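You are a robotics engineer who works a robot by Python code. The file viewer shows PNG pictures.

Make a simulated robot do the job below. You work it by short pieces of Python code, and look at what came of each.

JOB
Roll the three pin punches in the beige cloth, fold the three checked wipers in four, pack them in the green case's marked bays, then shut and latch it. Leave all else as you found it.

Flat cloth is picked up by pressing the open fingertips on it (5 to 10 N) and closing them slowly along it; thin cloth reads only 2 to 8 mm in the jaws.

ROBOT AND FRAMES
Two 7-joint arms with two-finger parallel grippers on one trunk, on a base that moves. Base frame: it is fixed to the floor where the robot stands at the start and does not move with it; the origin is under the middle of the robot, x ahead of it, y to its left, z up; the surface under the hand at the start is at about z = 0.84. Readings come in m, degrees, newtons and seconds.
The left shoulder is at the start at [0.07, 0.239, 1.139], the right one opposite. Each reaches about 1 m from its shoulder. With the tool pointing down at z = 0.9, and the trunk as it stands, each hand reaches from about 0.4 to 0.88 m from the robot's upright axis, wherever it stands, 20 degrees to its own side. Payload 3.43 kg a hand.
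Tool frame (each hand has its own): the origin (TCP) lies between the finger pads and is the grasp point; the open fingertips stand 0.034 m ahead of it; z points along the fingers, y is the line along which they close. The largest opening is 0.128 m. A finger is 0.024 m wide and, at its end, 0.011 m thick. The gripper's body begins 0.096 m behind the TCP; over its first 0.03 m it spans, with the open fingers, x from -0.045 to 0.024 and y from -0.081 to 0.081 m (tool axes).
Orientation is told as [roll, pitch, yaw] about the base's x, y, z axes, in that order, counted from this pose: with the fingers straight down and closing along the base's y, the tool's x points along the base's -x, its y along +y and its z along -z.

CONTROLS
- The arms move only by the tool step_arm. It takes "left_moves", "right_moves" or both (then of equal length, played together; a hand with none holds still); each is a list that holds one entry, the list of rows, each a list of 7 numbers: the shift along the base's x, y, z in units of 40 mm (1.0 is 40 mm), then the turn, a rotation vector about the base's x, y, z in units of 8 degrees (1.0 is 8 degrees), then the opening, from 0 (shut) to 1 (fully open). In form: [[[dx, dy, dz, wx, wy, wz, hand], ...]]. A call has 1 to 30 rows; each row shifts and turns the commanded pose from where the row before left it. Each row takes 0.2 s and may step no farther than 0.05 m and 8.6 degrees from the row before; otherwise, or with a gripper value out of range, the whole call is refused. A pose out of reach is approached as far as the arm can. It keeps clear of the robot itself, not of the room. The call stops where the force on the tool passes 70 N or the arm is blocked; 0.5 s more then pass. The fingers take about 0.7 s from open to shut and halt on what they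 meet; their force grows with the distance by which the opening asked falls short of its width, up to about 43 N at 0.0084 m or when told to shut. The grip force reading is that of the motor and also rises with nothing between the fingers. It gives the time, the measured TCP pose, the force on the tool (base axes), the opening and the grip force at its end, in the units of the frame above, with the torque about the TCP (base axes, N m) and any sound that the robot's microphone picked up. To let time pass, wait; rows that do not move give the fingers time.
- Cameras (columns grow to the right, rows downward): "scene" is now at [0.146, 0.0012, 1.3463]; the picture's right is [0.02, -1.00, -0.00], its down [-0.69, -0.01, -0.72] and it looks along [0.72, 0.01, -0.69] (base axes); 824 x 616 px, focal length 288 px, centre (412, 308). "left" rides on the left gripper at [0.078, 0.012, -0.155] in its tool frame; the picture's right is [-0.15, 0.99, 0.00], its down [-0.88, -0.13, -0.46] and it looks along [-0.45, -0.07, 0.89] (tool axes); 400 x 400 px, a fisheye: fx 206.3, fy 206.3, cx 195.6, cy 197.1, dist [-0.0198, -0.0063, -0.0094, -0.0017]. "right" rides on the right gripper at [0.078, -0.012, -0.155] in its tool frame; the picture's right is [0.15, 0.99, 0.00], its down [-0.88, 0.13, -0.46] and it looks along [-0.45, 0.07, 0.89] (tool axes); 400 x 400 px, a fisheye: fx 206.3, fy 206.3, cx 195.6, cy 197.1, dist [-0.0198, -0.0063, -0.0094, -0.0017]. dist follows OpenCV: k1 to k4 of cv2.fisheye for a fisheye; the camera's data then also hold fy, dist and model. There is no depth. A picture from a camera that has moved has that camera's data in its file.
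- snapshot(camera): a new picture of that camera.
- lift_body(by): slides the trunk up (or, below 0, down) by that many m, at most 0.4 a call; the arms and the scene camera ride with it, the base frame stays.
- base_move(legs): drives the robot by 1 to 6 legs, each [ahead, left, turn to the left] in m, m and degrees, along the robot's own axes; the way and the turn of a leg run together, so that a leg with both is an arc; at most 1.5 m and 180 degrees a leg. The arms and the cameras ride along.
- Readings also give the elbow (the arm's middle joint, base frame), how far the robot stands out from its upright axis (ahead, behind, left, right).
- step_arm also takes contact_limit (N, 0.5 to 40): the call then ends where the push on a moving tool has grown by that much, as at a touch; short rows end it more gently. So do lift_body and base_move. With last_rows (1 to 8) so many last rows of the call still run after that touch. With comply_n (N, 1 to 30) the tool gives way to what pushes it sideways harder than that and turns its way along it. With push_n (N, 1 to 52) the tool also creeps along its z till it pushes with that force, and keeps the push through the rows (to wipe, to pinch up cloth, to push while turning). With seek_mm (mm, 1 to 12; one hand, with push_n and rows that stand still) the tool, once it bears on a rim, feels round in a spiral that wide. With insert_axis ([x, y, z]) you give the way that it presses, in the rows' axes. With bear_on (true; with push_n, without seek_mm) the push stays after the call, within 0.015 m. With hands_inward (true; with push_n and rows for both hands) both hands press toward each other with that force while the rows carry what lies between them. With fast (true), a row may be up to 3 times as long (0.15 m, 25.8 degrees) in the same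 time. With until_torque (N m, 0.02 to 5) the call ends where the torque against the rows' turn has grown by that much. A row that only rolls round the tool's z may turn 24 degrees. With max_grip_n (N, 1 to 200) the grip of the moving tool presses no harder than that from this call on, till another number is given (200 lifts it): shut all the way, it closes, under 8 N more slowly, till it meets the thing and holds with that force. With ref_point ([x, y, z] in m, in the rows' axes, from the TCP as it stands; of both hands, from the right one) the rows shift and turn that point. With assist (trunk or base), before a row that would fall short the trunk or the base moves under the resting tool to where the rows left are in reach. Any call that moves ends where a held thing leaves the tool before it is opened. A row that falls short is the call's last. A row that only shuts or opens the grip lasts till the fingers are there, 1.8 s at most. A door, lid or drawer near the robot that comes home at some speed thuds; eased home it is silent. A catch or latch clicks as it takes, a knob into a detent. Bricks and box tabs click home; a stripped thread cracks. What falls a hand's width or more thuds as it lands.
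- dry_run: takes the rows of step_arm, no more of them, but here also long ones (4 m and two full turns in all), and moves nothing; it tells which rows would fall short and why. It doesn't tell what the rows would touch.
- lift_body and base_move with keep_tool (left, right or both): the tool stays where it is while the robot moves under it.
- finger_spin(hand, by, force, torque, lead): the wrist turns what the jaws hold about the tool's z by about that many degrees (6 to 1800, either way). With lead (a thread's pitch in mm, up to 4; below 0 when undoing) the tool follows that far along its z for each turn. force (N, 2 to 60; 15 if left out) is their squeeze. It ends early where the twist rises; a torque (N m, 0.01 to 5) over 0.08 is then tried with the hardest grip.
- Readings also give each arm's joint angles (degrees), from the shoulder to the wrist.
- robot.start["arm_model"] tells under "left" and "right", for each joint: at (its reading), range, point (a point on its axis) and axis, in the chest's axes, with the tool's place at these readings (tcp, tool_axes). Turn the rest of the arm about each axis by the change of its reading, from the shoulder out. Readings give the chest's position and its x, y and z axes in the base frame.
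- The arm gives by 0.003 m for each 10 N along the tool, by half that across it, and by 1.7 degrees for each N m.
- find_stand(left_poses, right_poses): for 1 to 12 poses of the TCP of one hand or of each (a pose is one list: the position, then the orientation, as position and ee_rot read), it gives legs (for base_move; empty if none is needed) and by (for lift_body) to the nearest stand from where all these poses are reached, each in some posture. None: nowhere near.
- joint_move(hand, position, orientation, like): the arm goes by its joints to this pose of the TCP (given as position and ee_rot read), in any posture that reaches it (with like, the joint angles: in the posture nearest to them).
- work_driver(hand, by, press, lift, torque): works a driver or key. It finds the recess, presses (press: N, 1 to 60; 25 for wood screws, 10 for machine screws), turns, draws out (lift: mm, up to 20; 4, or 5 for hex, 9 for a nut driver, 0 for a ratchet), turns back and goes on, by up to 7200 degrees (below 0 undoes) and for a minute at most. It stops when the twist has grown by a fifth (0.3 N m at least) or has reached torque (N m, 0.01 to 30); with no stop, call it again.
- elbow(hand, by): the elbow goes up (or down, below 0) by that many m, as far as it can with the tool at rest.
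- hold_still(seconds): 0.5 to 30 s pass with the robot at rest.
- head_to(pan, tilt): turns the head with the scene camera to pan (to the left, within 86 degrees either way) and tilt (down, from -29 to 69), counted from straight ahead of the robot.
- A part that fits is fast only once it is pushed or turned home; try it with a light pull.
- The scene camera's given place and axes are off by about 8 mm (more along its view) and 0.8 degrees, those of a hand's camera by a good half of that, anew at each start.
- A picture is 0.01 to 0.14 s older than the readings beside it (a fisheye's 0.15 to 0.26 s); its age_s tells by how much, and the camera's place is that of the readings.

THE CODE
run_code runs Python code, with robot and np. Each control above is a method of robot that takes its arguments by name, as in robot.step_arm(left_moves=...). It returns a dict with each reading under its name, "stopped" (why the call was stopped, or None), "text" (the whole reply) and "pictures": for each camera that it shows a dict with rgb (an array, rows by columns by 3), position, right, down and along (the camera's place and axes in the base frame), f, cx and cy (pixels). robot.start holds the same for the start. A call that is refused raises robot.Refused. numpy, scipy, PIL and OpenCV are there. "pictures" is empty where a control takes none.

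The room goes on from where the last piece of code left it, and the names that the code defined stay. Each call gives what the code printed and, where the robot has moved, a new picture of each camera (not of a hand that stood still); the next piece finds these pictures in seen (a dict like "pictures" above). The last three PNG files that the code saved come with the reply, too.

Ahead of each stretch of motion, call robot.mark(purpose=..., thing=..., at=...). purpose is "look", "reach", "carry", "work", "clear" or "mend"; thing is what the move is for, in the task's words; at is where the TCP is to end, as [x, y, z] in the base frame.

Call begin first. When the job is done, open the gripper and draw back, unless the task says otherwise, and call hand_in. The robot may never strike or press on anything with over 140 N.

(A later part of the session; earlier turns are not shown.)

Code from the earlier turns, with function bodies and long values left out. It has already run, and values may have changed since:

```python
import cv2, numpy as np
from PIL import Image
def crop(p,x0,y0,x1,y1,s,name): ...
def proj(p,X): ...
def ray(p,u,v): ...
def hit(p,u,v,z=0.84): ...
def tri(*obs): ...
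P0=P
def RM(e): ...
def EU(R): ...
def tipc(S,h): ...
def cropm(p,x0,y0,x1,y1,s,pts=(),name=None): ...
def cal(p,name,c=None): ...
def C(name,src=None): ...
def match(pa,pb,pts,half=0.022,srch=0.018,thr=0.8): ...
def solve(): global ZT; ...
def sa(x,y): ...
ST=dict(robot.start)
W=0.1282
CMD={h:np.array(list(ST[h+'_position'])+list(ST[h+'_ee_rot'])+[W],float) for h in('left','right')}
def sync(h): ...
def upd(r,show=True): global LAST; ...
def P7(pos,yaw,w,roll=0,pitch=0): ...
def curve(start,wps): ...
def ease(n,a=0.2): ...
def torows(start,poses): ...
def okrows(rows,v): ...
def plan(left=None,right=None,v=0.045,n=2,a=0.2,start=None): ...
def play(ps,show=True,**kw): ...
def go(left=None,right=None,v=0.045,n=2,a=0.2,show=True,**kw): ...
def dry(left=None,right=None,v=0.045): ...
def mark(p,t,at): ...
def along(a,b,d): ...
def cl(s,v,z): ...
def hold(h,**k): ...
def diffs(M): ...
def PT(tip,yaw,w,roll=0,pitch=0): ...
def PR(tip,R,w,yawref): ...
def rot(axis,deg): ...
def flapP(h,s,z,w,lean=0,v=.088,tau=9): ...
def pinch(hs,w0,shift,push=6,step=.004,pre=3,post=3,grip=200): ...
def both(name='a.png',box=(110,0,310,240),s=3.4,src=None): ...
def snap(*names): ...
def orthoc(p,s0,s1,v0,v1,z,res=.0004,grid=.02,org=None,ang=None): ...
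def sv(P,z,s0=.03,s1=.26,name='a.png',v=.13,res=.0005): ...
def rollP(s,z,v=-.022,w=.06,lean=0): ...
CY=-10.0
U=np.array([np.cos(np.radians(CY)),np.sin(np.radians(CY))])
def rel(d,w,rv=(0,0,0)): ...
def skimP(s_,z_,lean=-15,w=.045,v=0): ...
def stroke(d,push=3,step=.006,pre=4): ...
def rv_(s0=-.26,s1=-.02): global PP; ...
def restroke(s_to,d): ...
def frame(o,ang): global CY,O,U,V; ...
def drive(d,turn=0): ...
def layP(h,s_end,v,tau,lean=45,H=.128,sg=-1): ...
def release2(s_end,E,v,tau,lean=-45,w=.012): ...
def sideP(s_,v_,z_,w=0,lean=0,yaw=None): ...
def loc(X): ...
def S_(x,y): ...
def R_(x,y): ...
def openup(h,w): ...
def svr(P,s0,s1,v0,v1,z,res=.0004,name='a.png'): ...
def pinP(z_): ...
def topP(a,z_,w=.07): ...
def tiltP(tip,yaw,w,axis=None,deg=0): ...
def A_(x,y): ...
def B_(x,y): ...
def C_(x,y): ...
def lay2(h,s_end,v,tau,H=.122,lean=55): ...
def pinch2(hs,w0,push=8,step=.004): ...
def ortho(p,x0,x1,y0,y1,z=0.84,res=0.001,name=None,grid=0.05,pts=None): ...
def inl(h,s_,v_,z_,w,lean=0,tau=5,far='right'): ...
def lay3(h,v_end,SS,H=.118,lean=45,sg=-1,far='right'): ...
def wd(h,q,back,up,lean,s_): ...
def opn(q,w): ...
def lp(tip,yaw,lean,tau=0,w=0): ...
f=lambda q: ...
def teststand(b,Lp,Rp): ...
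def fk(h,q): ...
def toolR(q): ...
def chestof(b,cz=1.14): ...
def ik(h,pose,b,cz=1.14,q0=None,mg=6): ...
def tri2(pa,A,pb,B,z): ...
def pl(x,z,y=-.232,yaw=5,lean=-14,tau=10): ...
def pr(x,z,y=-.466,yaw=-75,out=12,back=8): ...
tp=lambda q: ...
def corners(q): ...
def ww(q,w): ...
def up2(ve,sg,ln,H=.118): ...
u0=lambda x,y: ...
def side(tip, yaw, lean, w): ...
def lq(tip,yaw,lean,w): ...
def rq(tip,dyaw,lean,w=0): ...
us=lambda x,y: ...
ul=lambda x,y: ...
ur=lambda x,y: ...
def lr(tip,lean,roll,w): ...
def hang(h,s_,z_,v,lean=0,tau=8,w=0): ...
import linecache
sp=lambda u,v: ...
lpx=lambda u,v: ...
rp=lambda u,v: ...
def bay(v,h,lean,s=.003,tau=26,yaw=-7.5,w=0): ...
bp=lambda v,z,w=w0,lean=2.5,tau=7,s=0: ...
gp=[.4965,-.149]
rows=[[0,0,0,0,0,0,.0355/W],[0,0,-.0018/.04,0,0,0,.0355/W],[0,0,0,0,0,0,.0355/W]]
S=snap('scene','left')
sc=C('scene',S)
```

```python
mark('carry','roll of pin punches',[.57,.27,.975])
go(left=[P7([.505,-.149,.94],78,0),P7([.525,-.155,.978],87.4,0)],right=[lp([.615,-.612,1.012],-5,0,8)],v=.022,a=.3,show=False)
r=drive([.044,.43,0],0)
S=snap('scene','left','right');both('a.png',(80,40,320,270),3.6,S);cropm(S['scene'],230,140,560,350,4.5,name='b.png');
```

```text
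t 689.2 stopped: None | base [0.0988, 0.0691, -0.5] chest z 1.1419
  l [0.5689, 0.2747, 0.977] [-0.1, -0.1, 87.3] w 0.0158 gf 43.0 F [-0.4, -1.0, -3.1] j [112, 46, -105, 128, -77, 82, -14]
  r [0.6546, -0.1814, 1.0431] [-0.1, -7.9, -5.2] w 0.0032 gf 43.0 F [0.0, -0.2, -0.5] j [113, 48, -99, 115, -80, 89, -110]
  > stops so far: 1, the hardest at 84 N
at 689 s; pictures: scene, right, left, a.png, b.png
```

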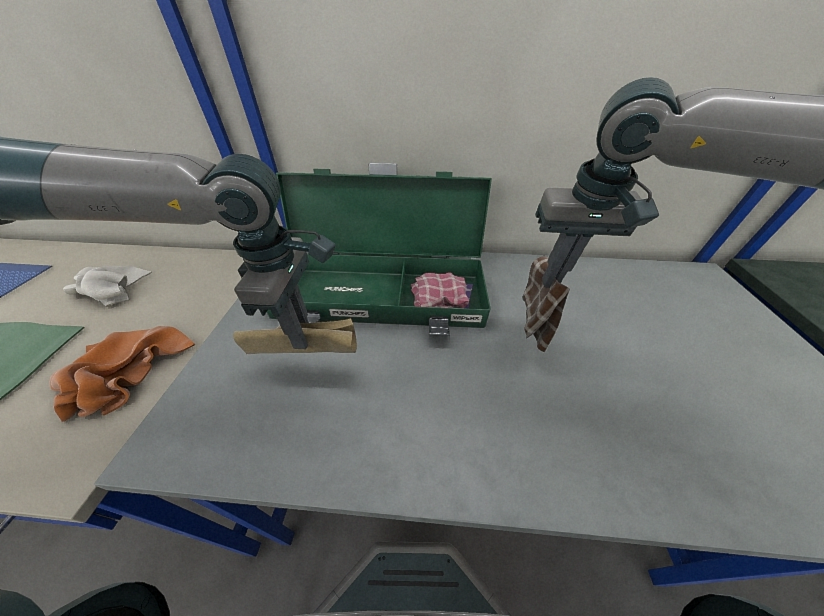

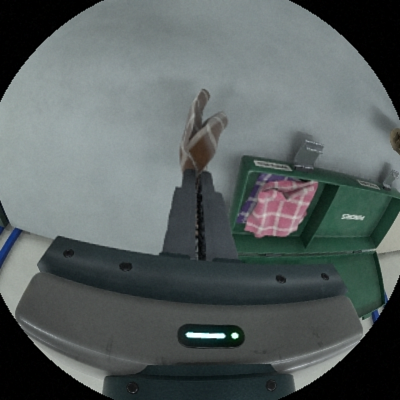

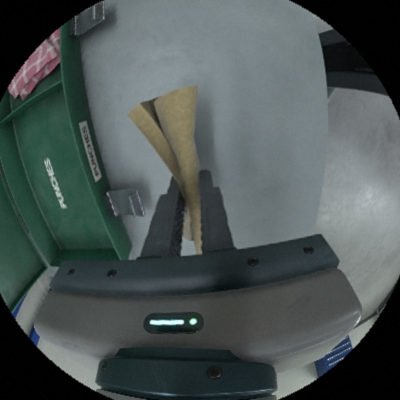

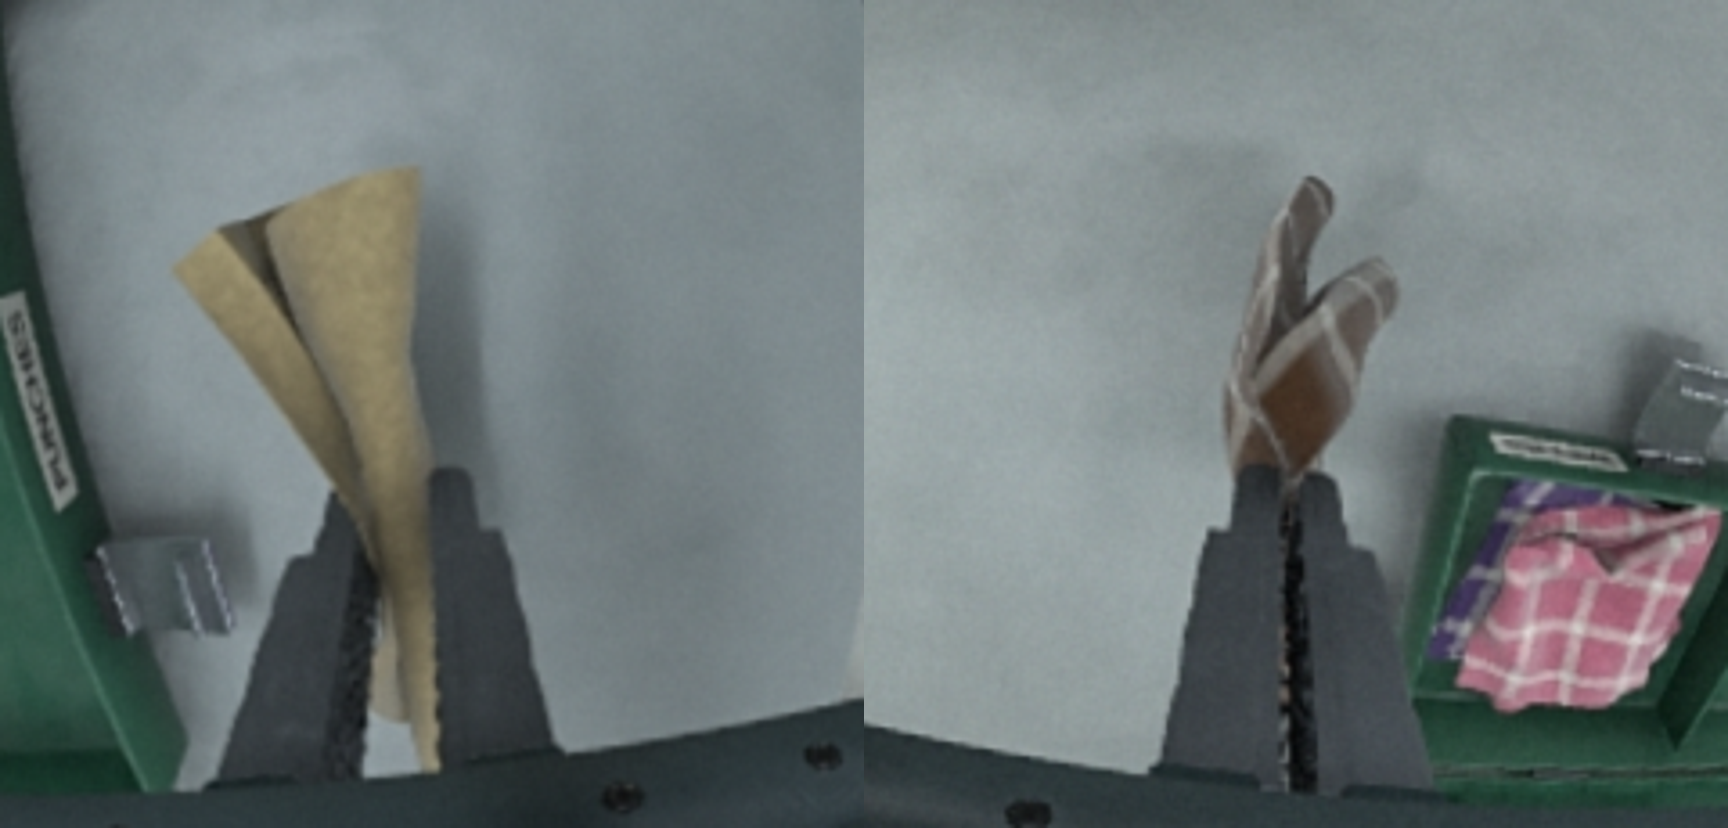

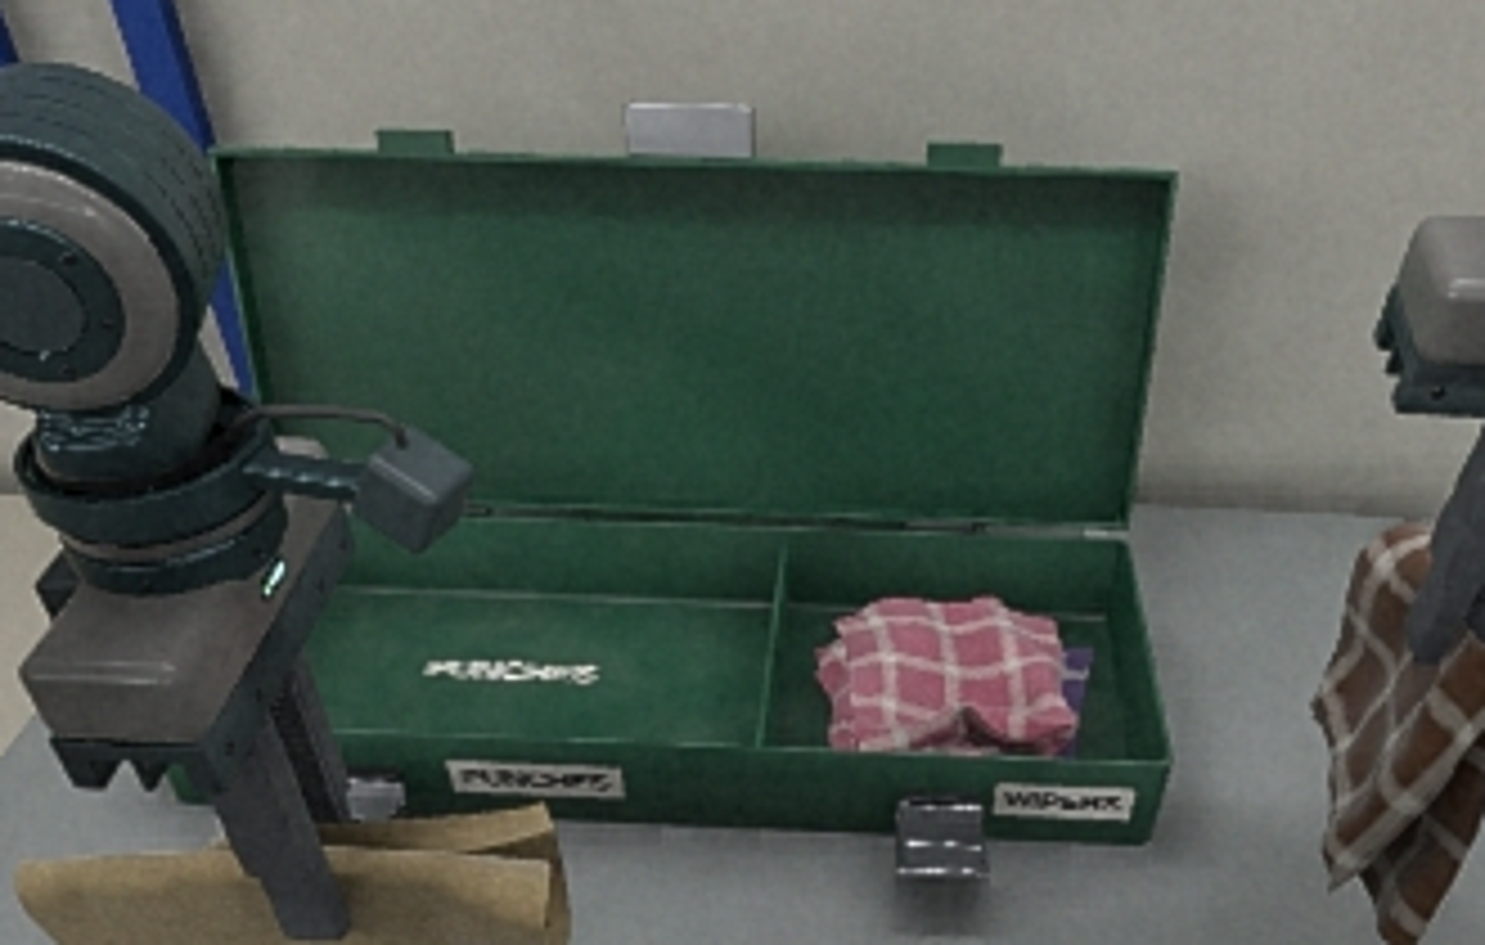

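```python
YR=87.4
Lw=[lp([.72,.257,.948],YR,-8),lp([.81,.249,.92],YR,-21),lp([.828,.248,.875],YR,-28),lp([.83,.248,.8565],YR,-28)]
d=dry(left=Lw)
if 'every row' in d['text']:
    mark('carry','roll of pin punches',Lw[-1])
    go(left=Lw,v=.024,a=.3)
    S=snap('scene','left');cropm(S['left'],80,40,320,270,3.8,name='a.png');cropm(S['scene'],260,220,420,330,7,name='b.png');
```

```text
every row is in reach
t 694.9 stopped: None | base [0.0988, 0.0691, -0.6] chest z 1.1421
  l [0.8131, 0.2474, 0.891] [-28.5, -0.4, 87.2] w 0.0158 gf 42.5 F [-1.7, -3.0, 6.9] j [99, 36, -109, 103, -115, 64, -17]
  r [0.6535, -0.1828, 1.0434] [0.0, -8.0, -5.3] w 0.0032 gf 43.4 F [0.1, 0.0, -0.3] j [113, 48, -99, 115, -80, 89, -110]
  > left joints allow a turn about the tool's z of: [160.0, -240.0]
  > stops so far: 1, the hardest at 84 N
  ! left off by [-0.001  -0.0013  0.0045] 0.7
at 695 s; pictures: scene, left, a.png, b.png
```

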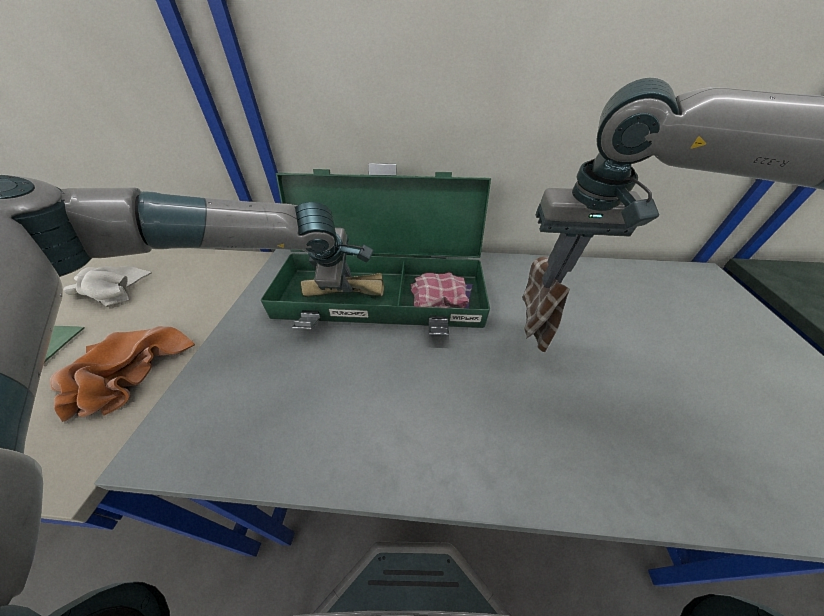

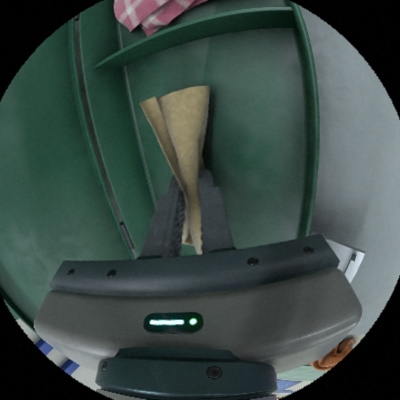

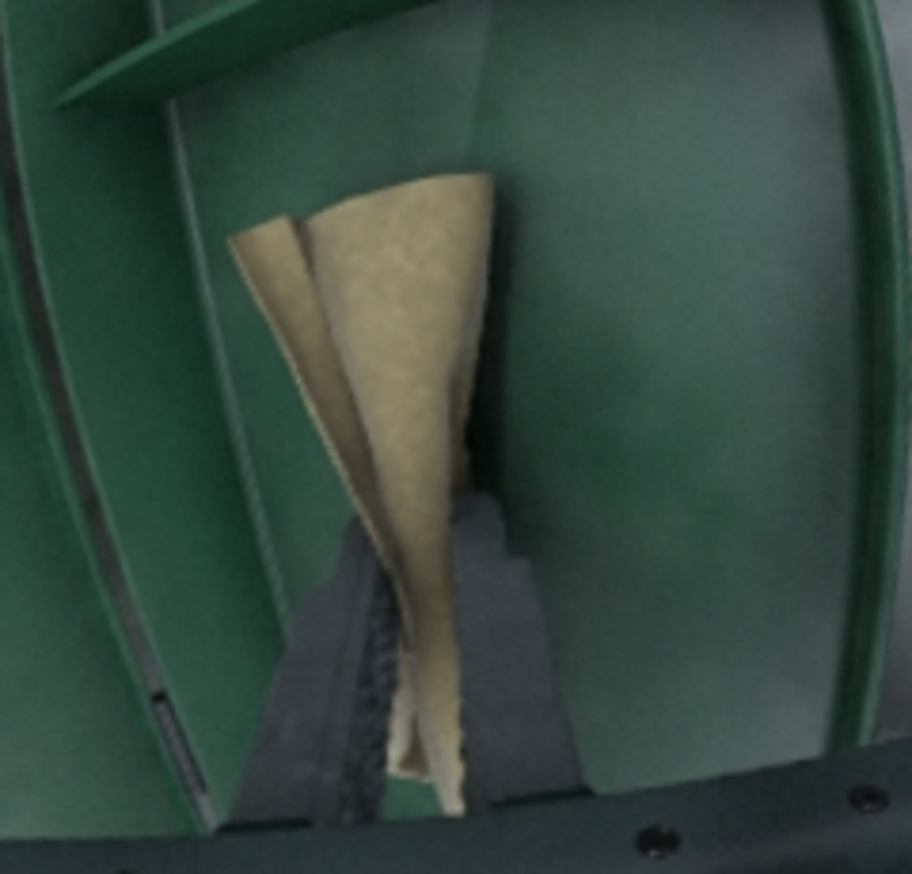

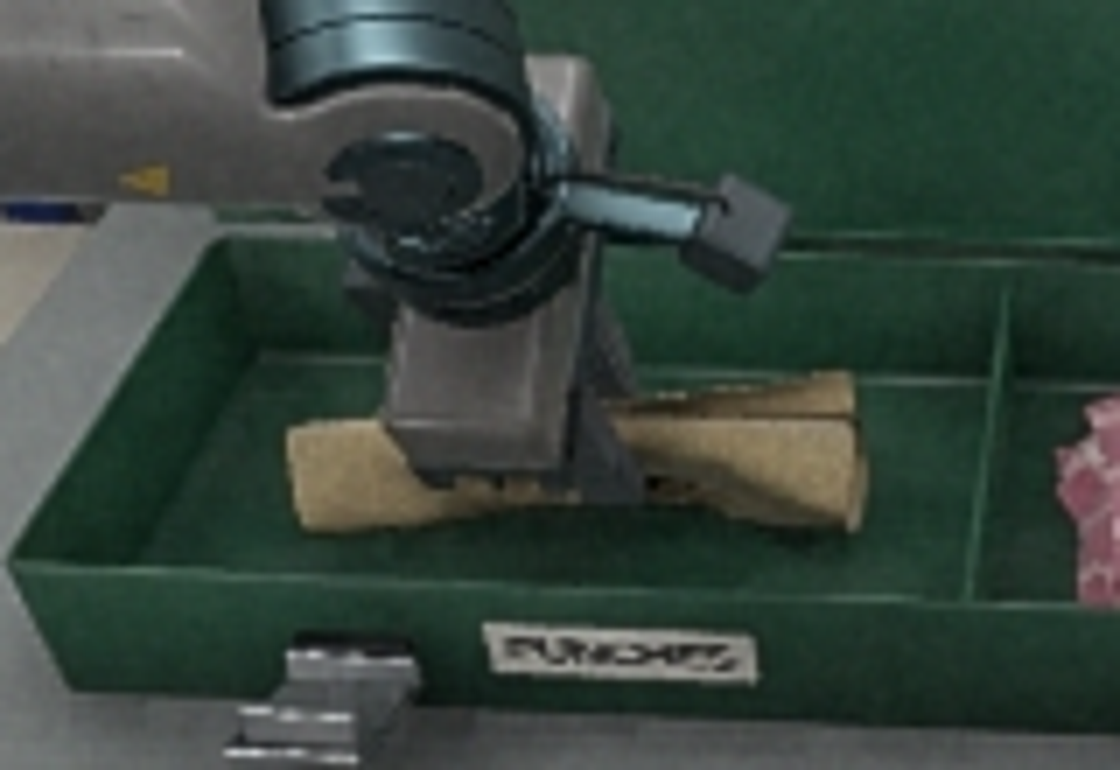

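```python
o=[lp([.829,.248,.861],YR,-28,0,.024),lp([.826,.248,.862],YR,-25,0,.04),lp([.821,.248,.864],YR,-19,0,.066)]
u=[lp([.812,.25,.895],YR,-15,0,.07),lp([.785,.265,.96],YR,-12,0,.07)]
mark('clear','roll of pin punches',u[-1])
CMD['left'][6]=.018
go(left=o,n=8,a=0,show=False)
go(left=u,v=.025,a=.25)
S=snap('scene','left');cropm(S['left'],80,40,320,270,3.8,name='a.png');cropm(S['scene'],260,220,420,330,7,name='b.png');
```

```text
t 698.5 stopped: None | base [0.0988, 0.0691, -0.6] chest z 1.1419
  l [0.778, 0.2651, 0.9935] [-12.3, -0.1, 87.2] w 0.0698 gf 0.0 F [0.5, -1.7, 0.1] j [108, 36, -105, 96, -86, 78, -33]
  r [0.6543, -0.1826, 1.0431] [-0.1, -7.9, -5.3] w 0.0032 gf 43.2 F [0.4, -0.3, 0.1] j [113, 48, -99, 115, -80, 89, -110]
  > left joints allow a turn about the tool's z of: [130.0, -210.0]
  > stops so far: 1, the hardest at 84 N
at 698 s; pictures: scene, left, a.png, b.png
```

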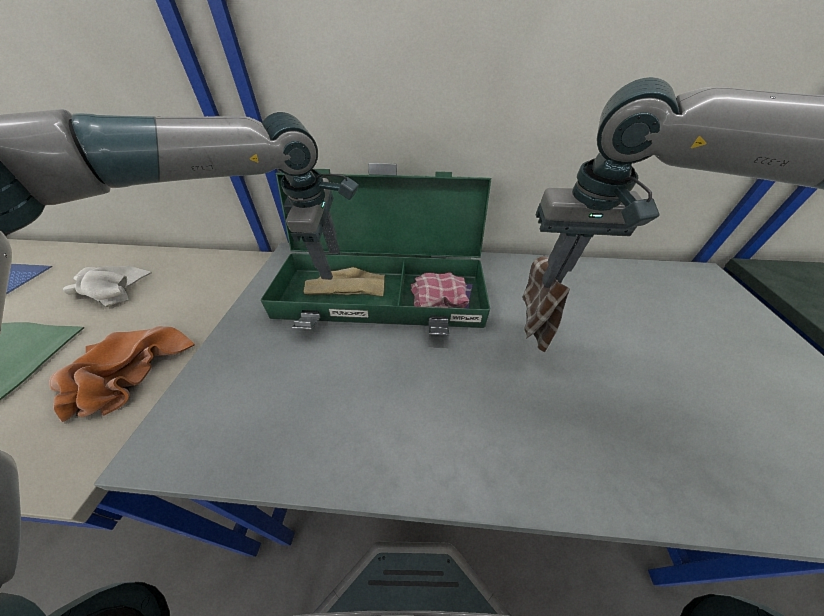

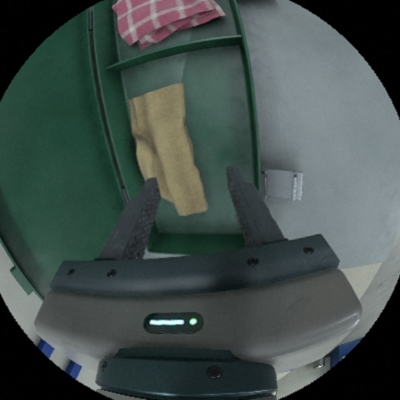

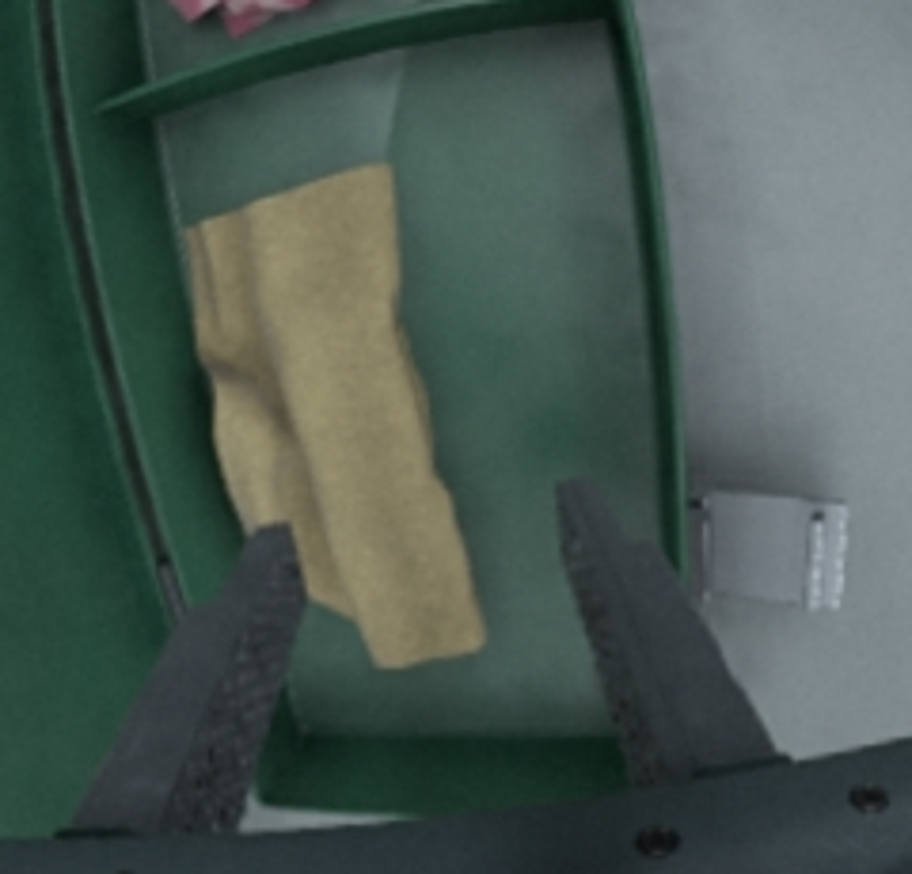

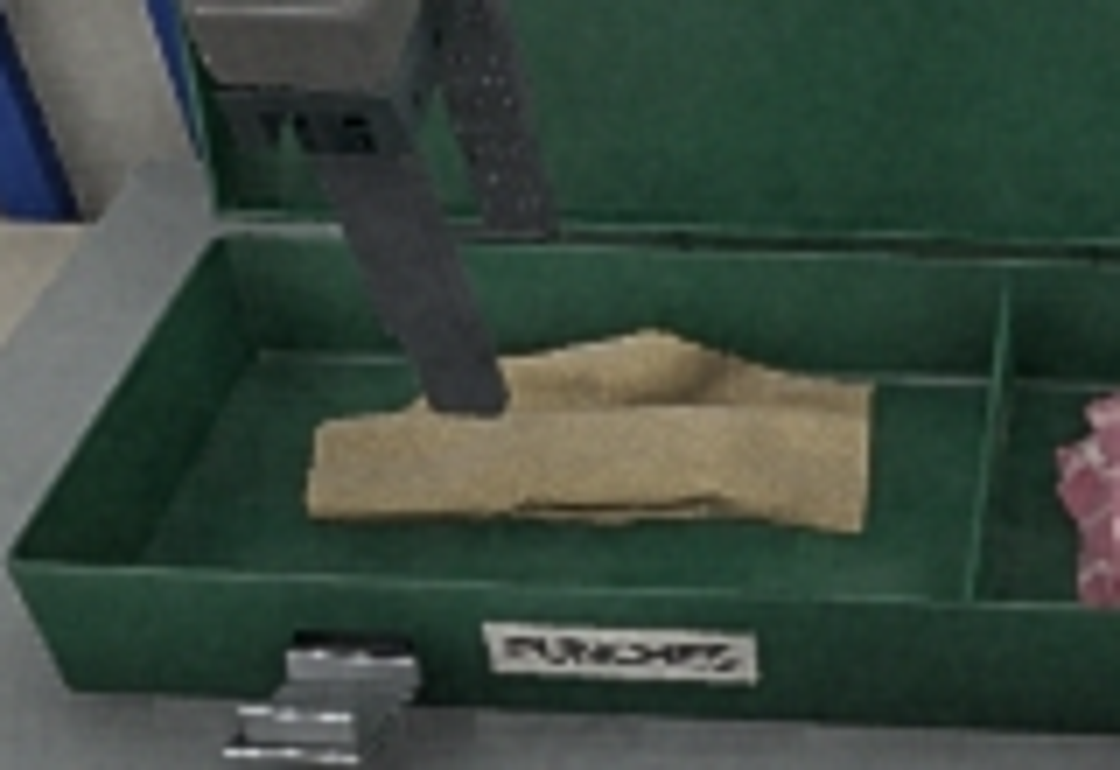

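```python
sc,lc=C('scene',S),C('left',S)
Image.fromarray(np.vstack([ortho(q,.70,.94,.08,.44,z=.85,res=.0004,grid=.02) for q in(lc,sc)])).save('a.png')
sp=lambda u,v:(sc,260+u/7-.5,220+v/7-.5);lq=lambda u,v:(lc,80+u/3.8-.5,40+v/3.8-.5)
for n,a,b in[('near R',(862,530),(390,165)),('far R',(873,385),(184,230)),('near L',(307,515),(485,645)),('far L top',(318,425),(380,667)),('bump',(655,330),(215,425)),('back-left floor',(262,352),(305,733)),('div back floor',(1000,380),(157,118)),('div top back',(1005,283),(100,110))]:
    X,e=tri(sp(*a),lq(*b));print(n,np.round(X,4),np.round(e,4))
cropm(S['left'],115,70,225,225,7,name='b.png')
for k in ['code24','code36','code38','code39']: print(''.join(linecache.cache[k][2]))
```

```text
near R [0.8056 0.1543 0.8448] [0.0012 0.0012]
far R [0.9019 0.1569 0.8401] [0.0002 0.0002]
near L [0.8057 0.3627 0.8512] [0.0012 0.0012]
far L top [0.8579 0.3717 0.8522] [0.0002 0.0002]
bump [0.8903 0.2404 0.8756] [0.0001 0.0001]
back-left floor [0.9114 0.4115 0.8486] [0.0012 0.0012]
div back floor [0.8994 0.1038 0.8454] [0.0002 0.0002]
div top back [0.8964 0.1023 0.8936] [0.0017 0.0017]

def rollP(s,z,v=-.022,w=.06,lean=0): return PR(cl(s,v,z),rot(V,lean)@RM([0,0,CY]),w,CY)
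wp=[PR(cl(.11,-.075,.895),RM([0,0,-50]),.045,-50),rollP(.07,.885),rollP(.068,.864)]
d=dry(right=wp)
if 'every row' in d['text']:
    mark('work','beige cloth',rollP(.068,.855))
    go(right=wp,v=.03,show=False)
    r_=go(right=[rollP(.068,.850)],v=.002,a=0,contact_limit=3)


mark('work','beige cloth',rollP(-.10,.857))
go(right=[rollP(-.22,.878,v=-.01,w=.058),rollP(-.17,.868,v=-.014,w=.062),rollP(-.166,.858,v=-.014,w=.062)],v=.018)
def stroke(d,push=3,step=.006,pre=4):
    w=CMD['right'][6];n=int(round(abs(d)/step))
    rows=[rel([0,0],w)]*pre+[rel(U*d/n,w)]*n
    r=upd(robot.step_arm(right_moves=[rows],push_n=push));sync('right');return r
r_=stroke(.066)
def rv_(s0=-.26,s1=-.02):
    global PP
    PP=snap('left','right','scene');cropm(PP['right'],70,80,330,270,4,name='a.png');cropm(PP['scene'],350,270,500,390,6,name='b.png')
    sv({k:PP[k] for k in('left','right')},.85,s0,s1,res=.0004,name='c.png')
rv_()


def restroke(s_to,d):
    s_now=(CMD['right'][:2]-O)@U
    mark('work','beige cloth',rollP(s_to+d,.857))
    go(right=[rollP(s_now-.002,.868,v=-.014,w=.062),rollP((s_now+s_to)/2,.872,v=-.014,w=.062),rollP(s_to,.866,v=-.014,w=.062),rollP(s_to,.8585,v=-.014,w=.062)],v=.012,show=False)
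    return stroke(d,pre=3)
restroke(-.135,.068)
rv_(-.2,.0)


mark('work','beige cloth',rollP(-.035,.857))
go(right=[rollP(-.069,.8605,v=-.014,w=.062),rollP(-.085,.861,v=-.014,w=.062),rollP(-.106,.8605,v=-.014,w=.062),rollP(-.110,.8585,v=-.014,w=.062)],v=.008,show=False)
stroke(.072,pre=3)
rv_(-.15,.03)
at 698 s; pictures: a.png, b.png
```

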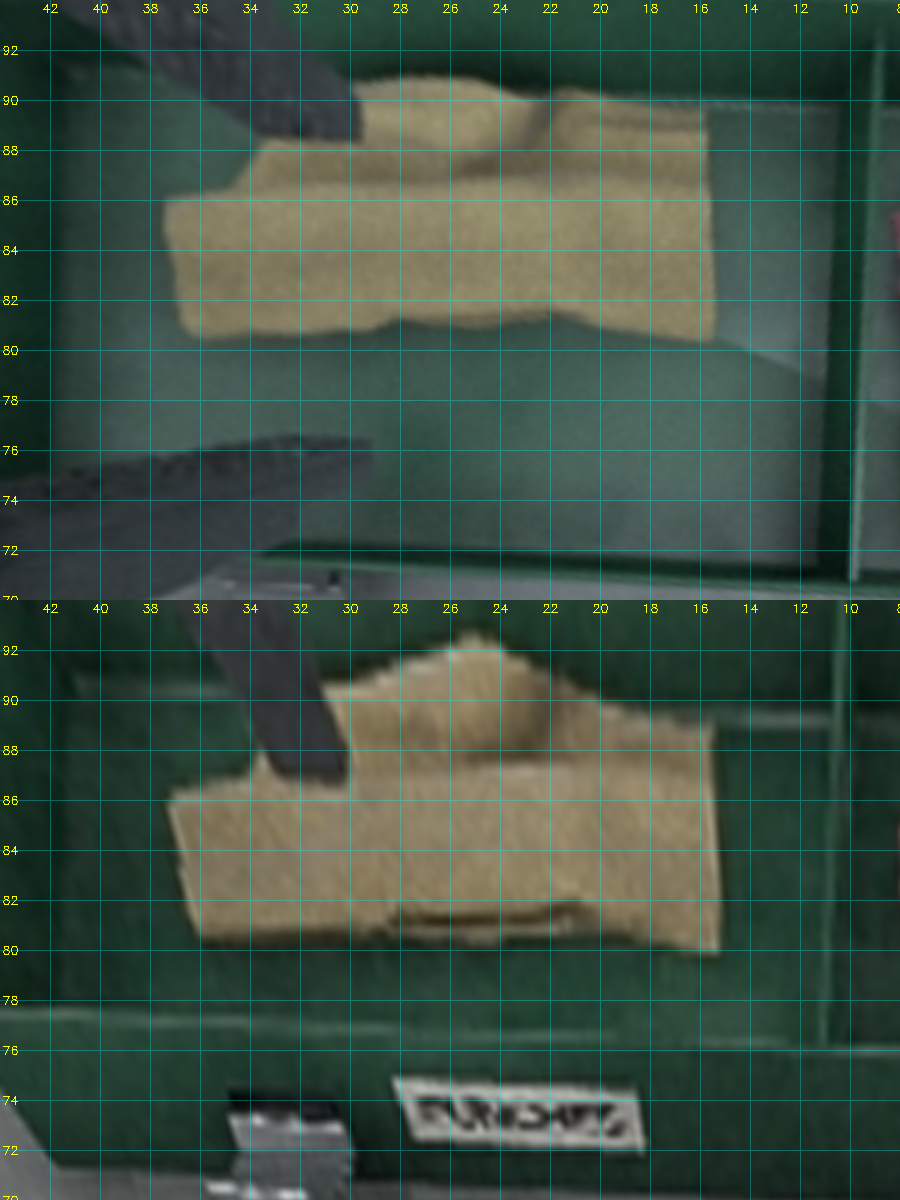

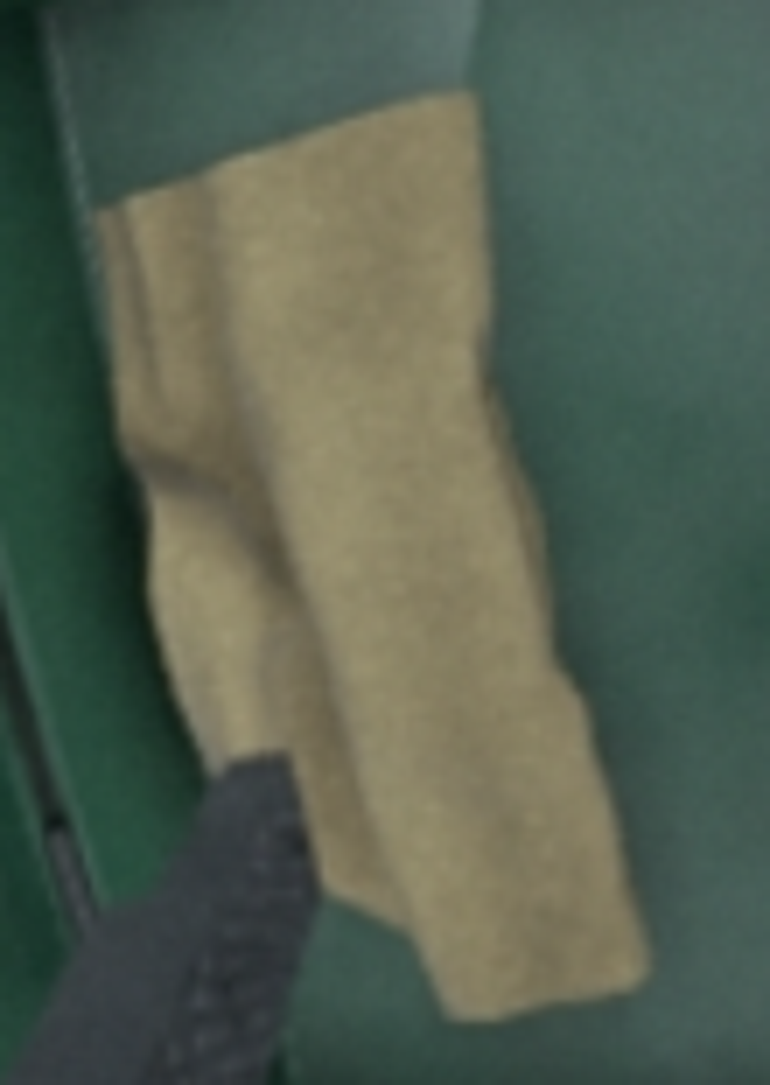

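```python
frame((.828,.25),-2.6)
rp_=lambda s,z,w=.062:lp(cl(s,0,z),CY,0,22,w)
Lw=[lp([.80,.258,.93],35,-5,14,.064),rp_(-.004,.89),rp_(0,.869)]
d=dry(left=Lw)
if 'every row' in d['text']:
    mark('mend','beige cloth roll',rp_(.058,.868))
    go(left=Lw,v=.025,a=.25,show=False)
    r=upd(robot.step_arm(left_moves=[[rel([0,0],.062)]*4],push_n=3));sync('left');CMD['left'][6]=.062
    print(tp(CMD['left']))
    S=snap('scene','left');cropm(S['left'],60,60,340,280,3.8,name='a.png');cropm(S['scene'],260,220,420,330,7,name='b.png');
```

```text
every row is in reach
t 703.5 stopped: None | base [0.0988, 0.0691, -0.6] chest z 1.1419
  l [0.8152, 0.2497, 0.899] [-0.2, -22.0, -2.5] w 0.0608 gf 0.1 F [-0.9, -0.8, 1.4] j [101, 35, -109, 98, -104, 65, -114]
  r [0.6544, -0.1826, 1.043] [-0.1, -7.9, -5.3] w 0.0032 gf 43.1 F [0.4, -0.5, 0.0] j [113, 48, -99, 115, -80, 89, -110]
  > left joints allow a turn about the tool's z of: [60.0, -320.0]
  > stops so far: 1, the hardest at 84 N
[0.82791925 0.24902587 0.86747594]
at 704 s; pictures: scene, left, a.png, b.png
```

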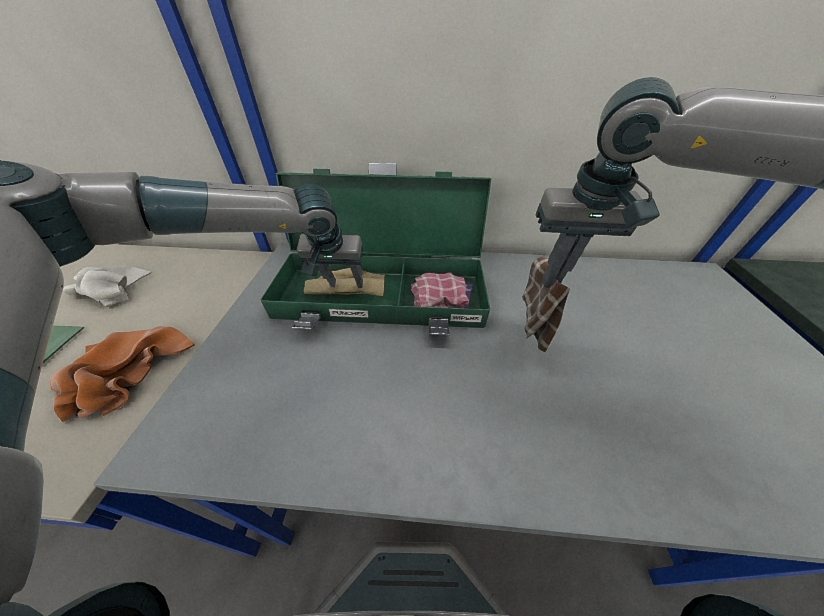

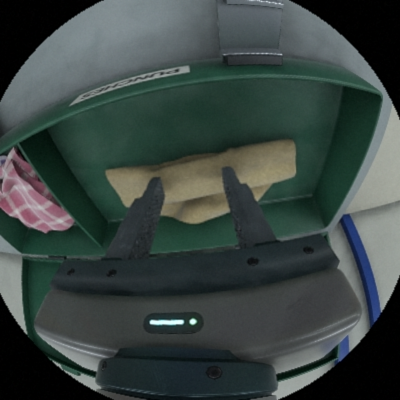

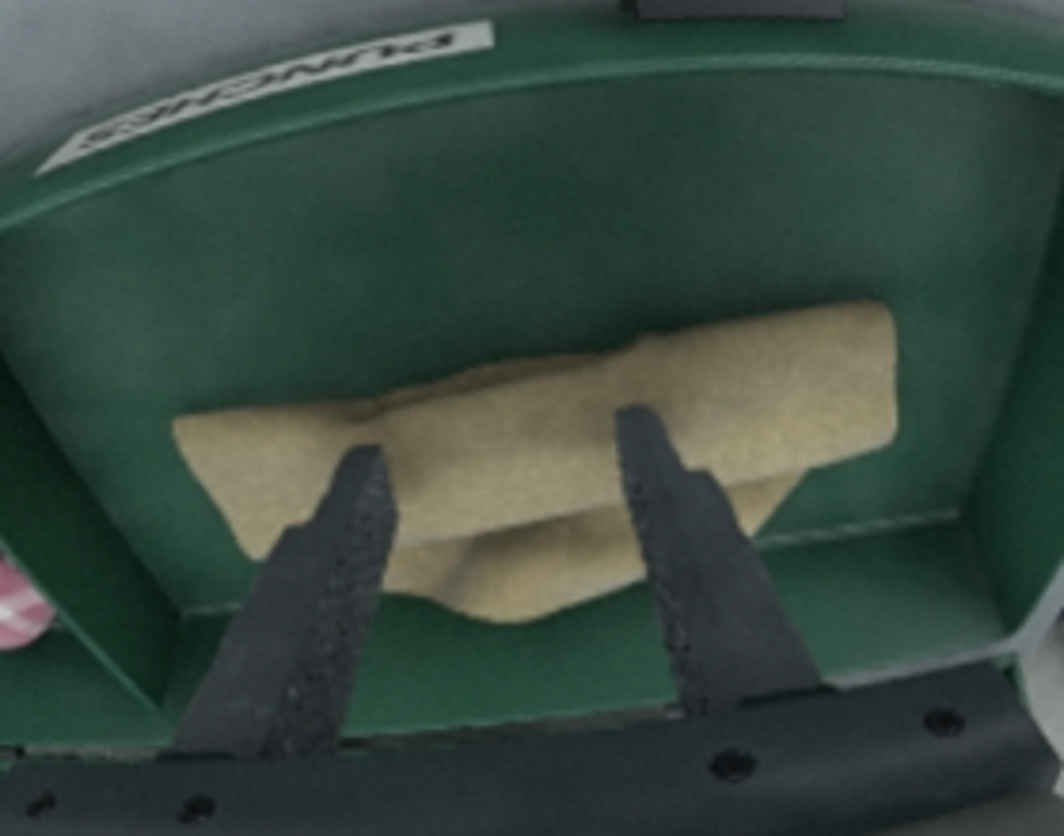

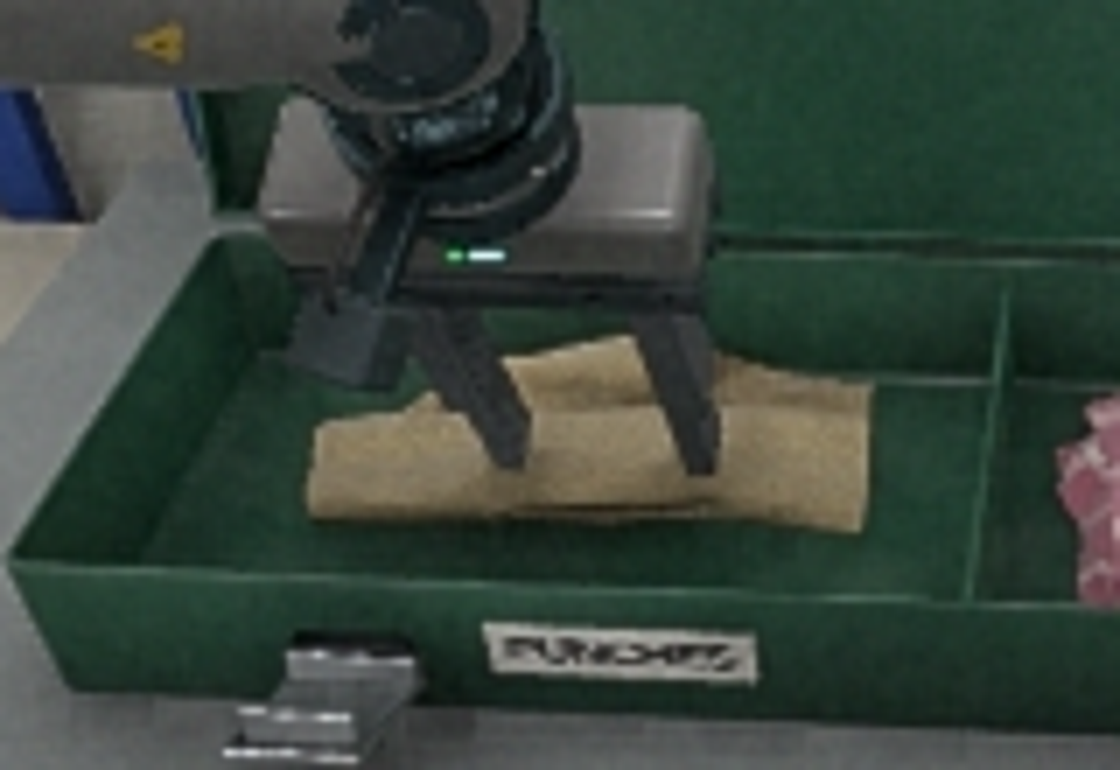

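```python
rows=[rel([0,0],.062)]*2+[rel(U*.056/10,.062)]*10
r=upd(robot.step_arm(left_moves=[rows],push_n=3.5));sync('left');CMD['left'][6]=.062
print(tp(CMD['left']))
S=snap('scene','left');cropm(S['left'],60,60,340,280,3.8,name='a.png');cropm(S['scene'],260,220,420,330,7,name='b.png');
```

```text
t 706.4 stopped: None | base [0.0988, 0.0691, -0.6] chest z 1.1419
  l [0.8736, 0.2468, 0.8944] [-0.2, -21.9, -2.5] w 0.0608 gf 0.1 F [-1.0, -1.8, 0.0] j [98, 30, -108, 84, -100, 64, -124]
  r [0.6545, -0.1827, 1.043] [-0.1, -7.9, -5.3] w 0.0032 gf 42.5 F [0.8, -0.5, -0.2] j [113, 48, -99, 115, -80, 89, -110]
  > left joints allow a turn about the tool's z of: [40.0, -300.0]
  > stops so far: 1, the hardest at 84 N
[0.88626426 0.24612827 0.86285376]
at 706 s; pictures: scene, left, a.png, b.png
```

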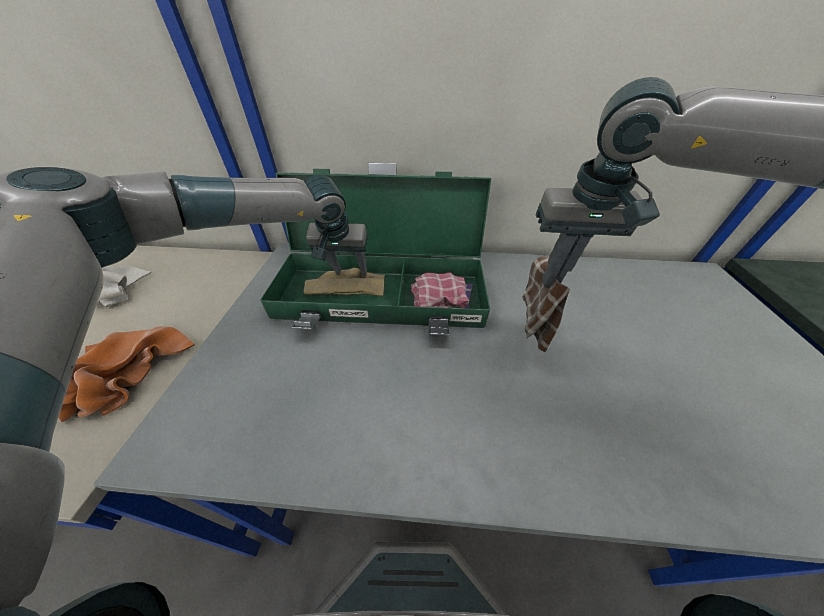

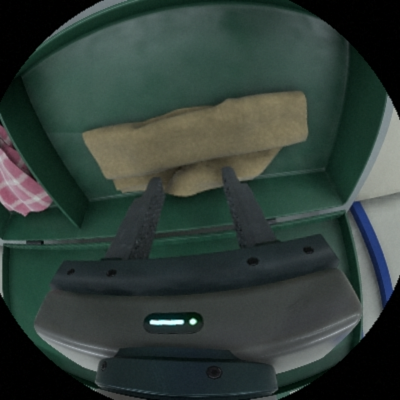

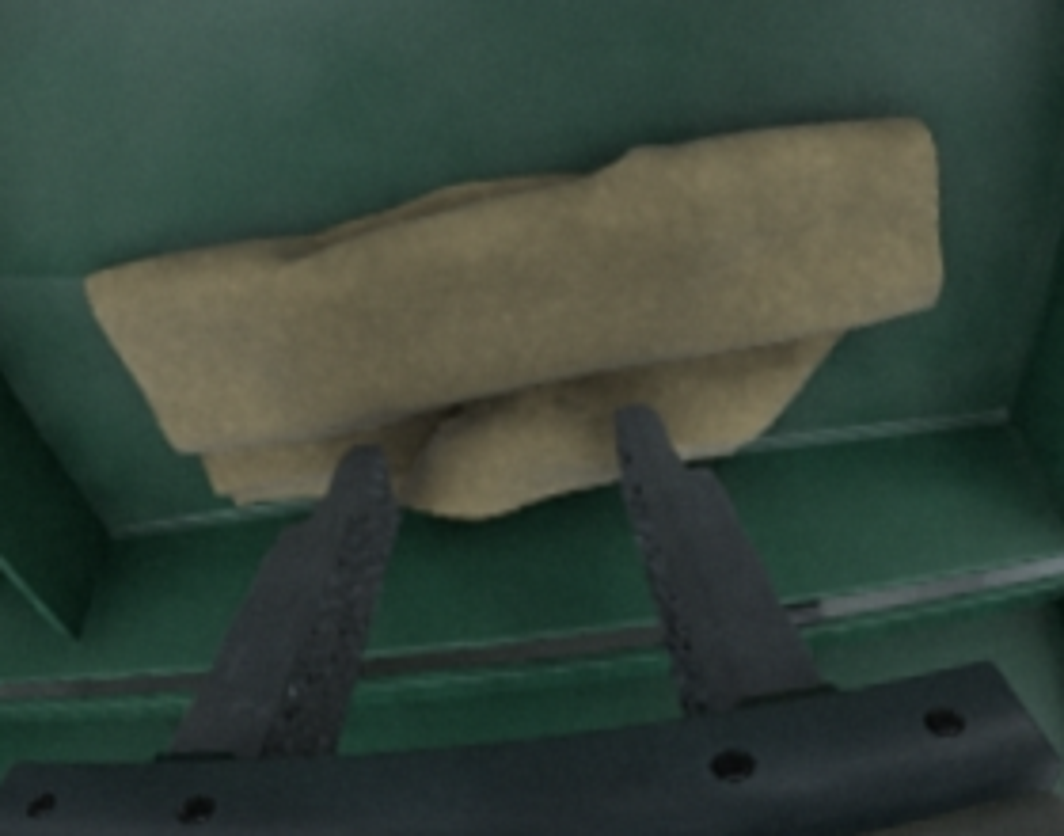

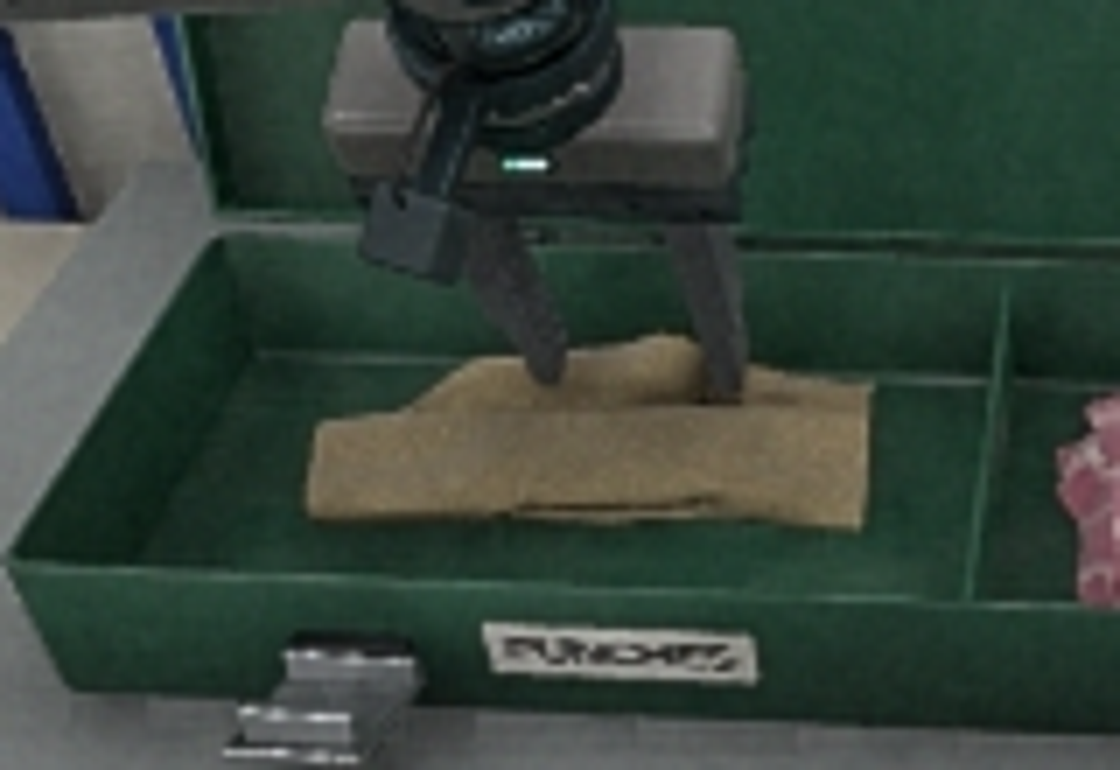

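```python
mark('mend','beige cloth roll',rp_(.056,.868))
go(left=[rp_(.05,.879),rp_(.022,.883),rp_(.001,.876),rp_(.001,.866)],v=.014,a=.2,show=False)
rows=[rel([0,0],.062)]*5
r=upd(robot.step_arm(left_moves=[rows],push_n=7));sync('left');CMD['left'][6]=.062
t0=tp(CMD['left']);print(t0)
d_=.885-t0[0]
rows=[rel([0,0],.062)]*1+[rel(U*d_/11,.062)]*11
r=upd(robot.step_arm(left_moves=[rows],push_n=7));sync('left');CMD['left'][6]=.062
print(tp(CMD['left']))
S=snap('scene','left');cropm(S['left'],60,60,340,280,3.8,name='a.png');cropm(S['scene'],260,220,420,330,7,name='b.png');
```

```text
t 709.6 stopped: None | base [0.0988, 0.0691, -0.6] chest z 1.1419
  l [0.8188, 0.2501, 0.8945] [0.3, -22.2, -2.7] w 0.0608 gf 0.1 F [-0.1, -1.6, 6.1] j [99, 35, -108, 97, -105, 66, -115]
  r [0.6542, -0.1828, 1.043] [-0.1, -7.9, -5.3] w 0.0032 gf 43.2 F [0.6, -0.3, -0.4] j [113, 48, -99, 115, -80, 89, -110]
  > left joints allow a turn about the tool's z of: [60.0, -320.0]
  > stops so far: 1, the hardest at 84 N
[0.83164054 0.24967268 0.86302083]
t 712.5 stopped: None | base [0.0988, 0.0691, -0.6] chest z 1.1419
  l [0.8698, 0.2487, 0.8954] [0.0, -22.0, -2.5] w 0.0608 gf 0.2 F [-1.1, -1.1, 2.5] j [98, 31, -107, 85, -101, 64, -123]
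  r [0.6544, -0.1827, 1.0431] [-0.1, -7.9, -5.3] w 0.0032 gf 43.4 F [0.4, -0.3, -0.1] j [113, 48, -99, 115, -80, 89, -110]
  > left joints allow a turn about the tool's z of: [50.0, -300.0]
  > stops so far: 1, the hardest at 84 N
[0.8825245  0.24814444 0.86387575]
at 713 s; pictures: scene, left, a.png, b.png
```

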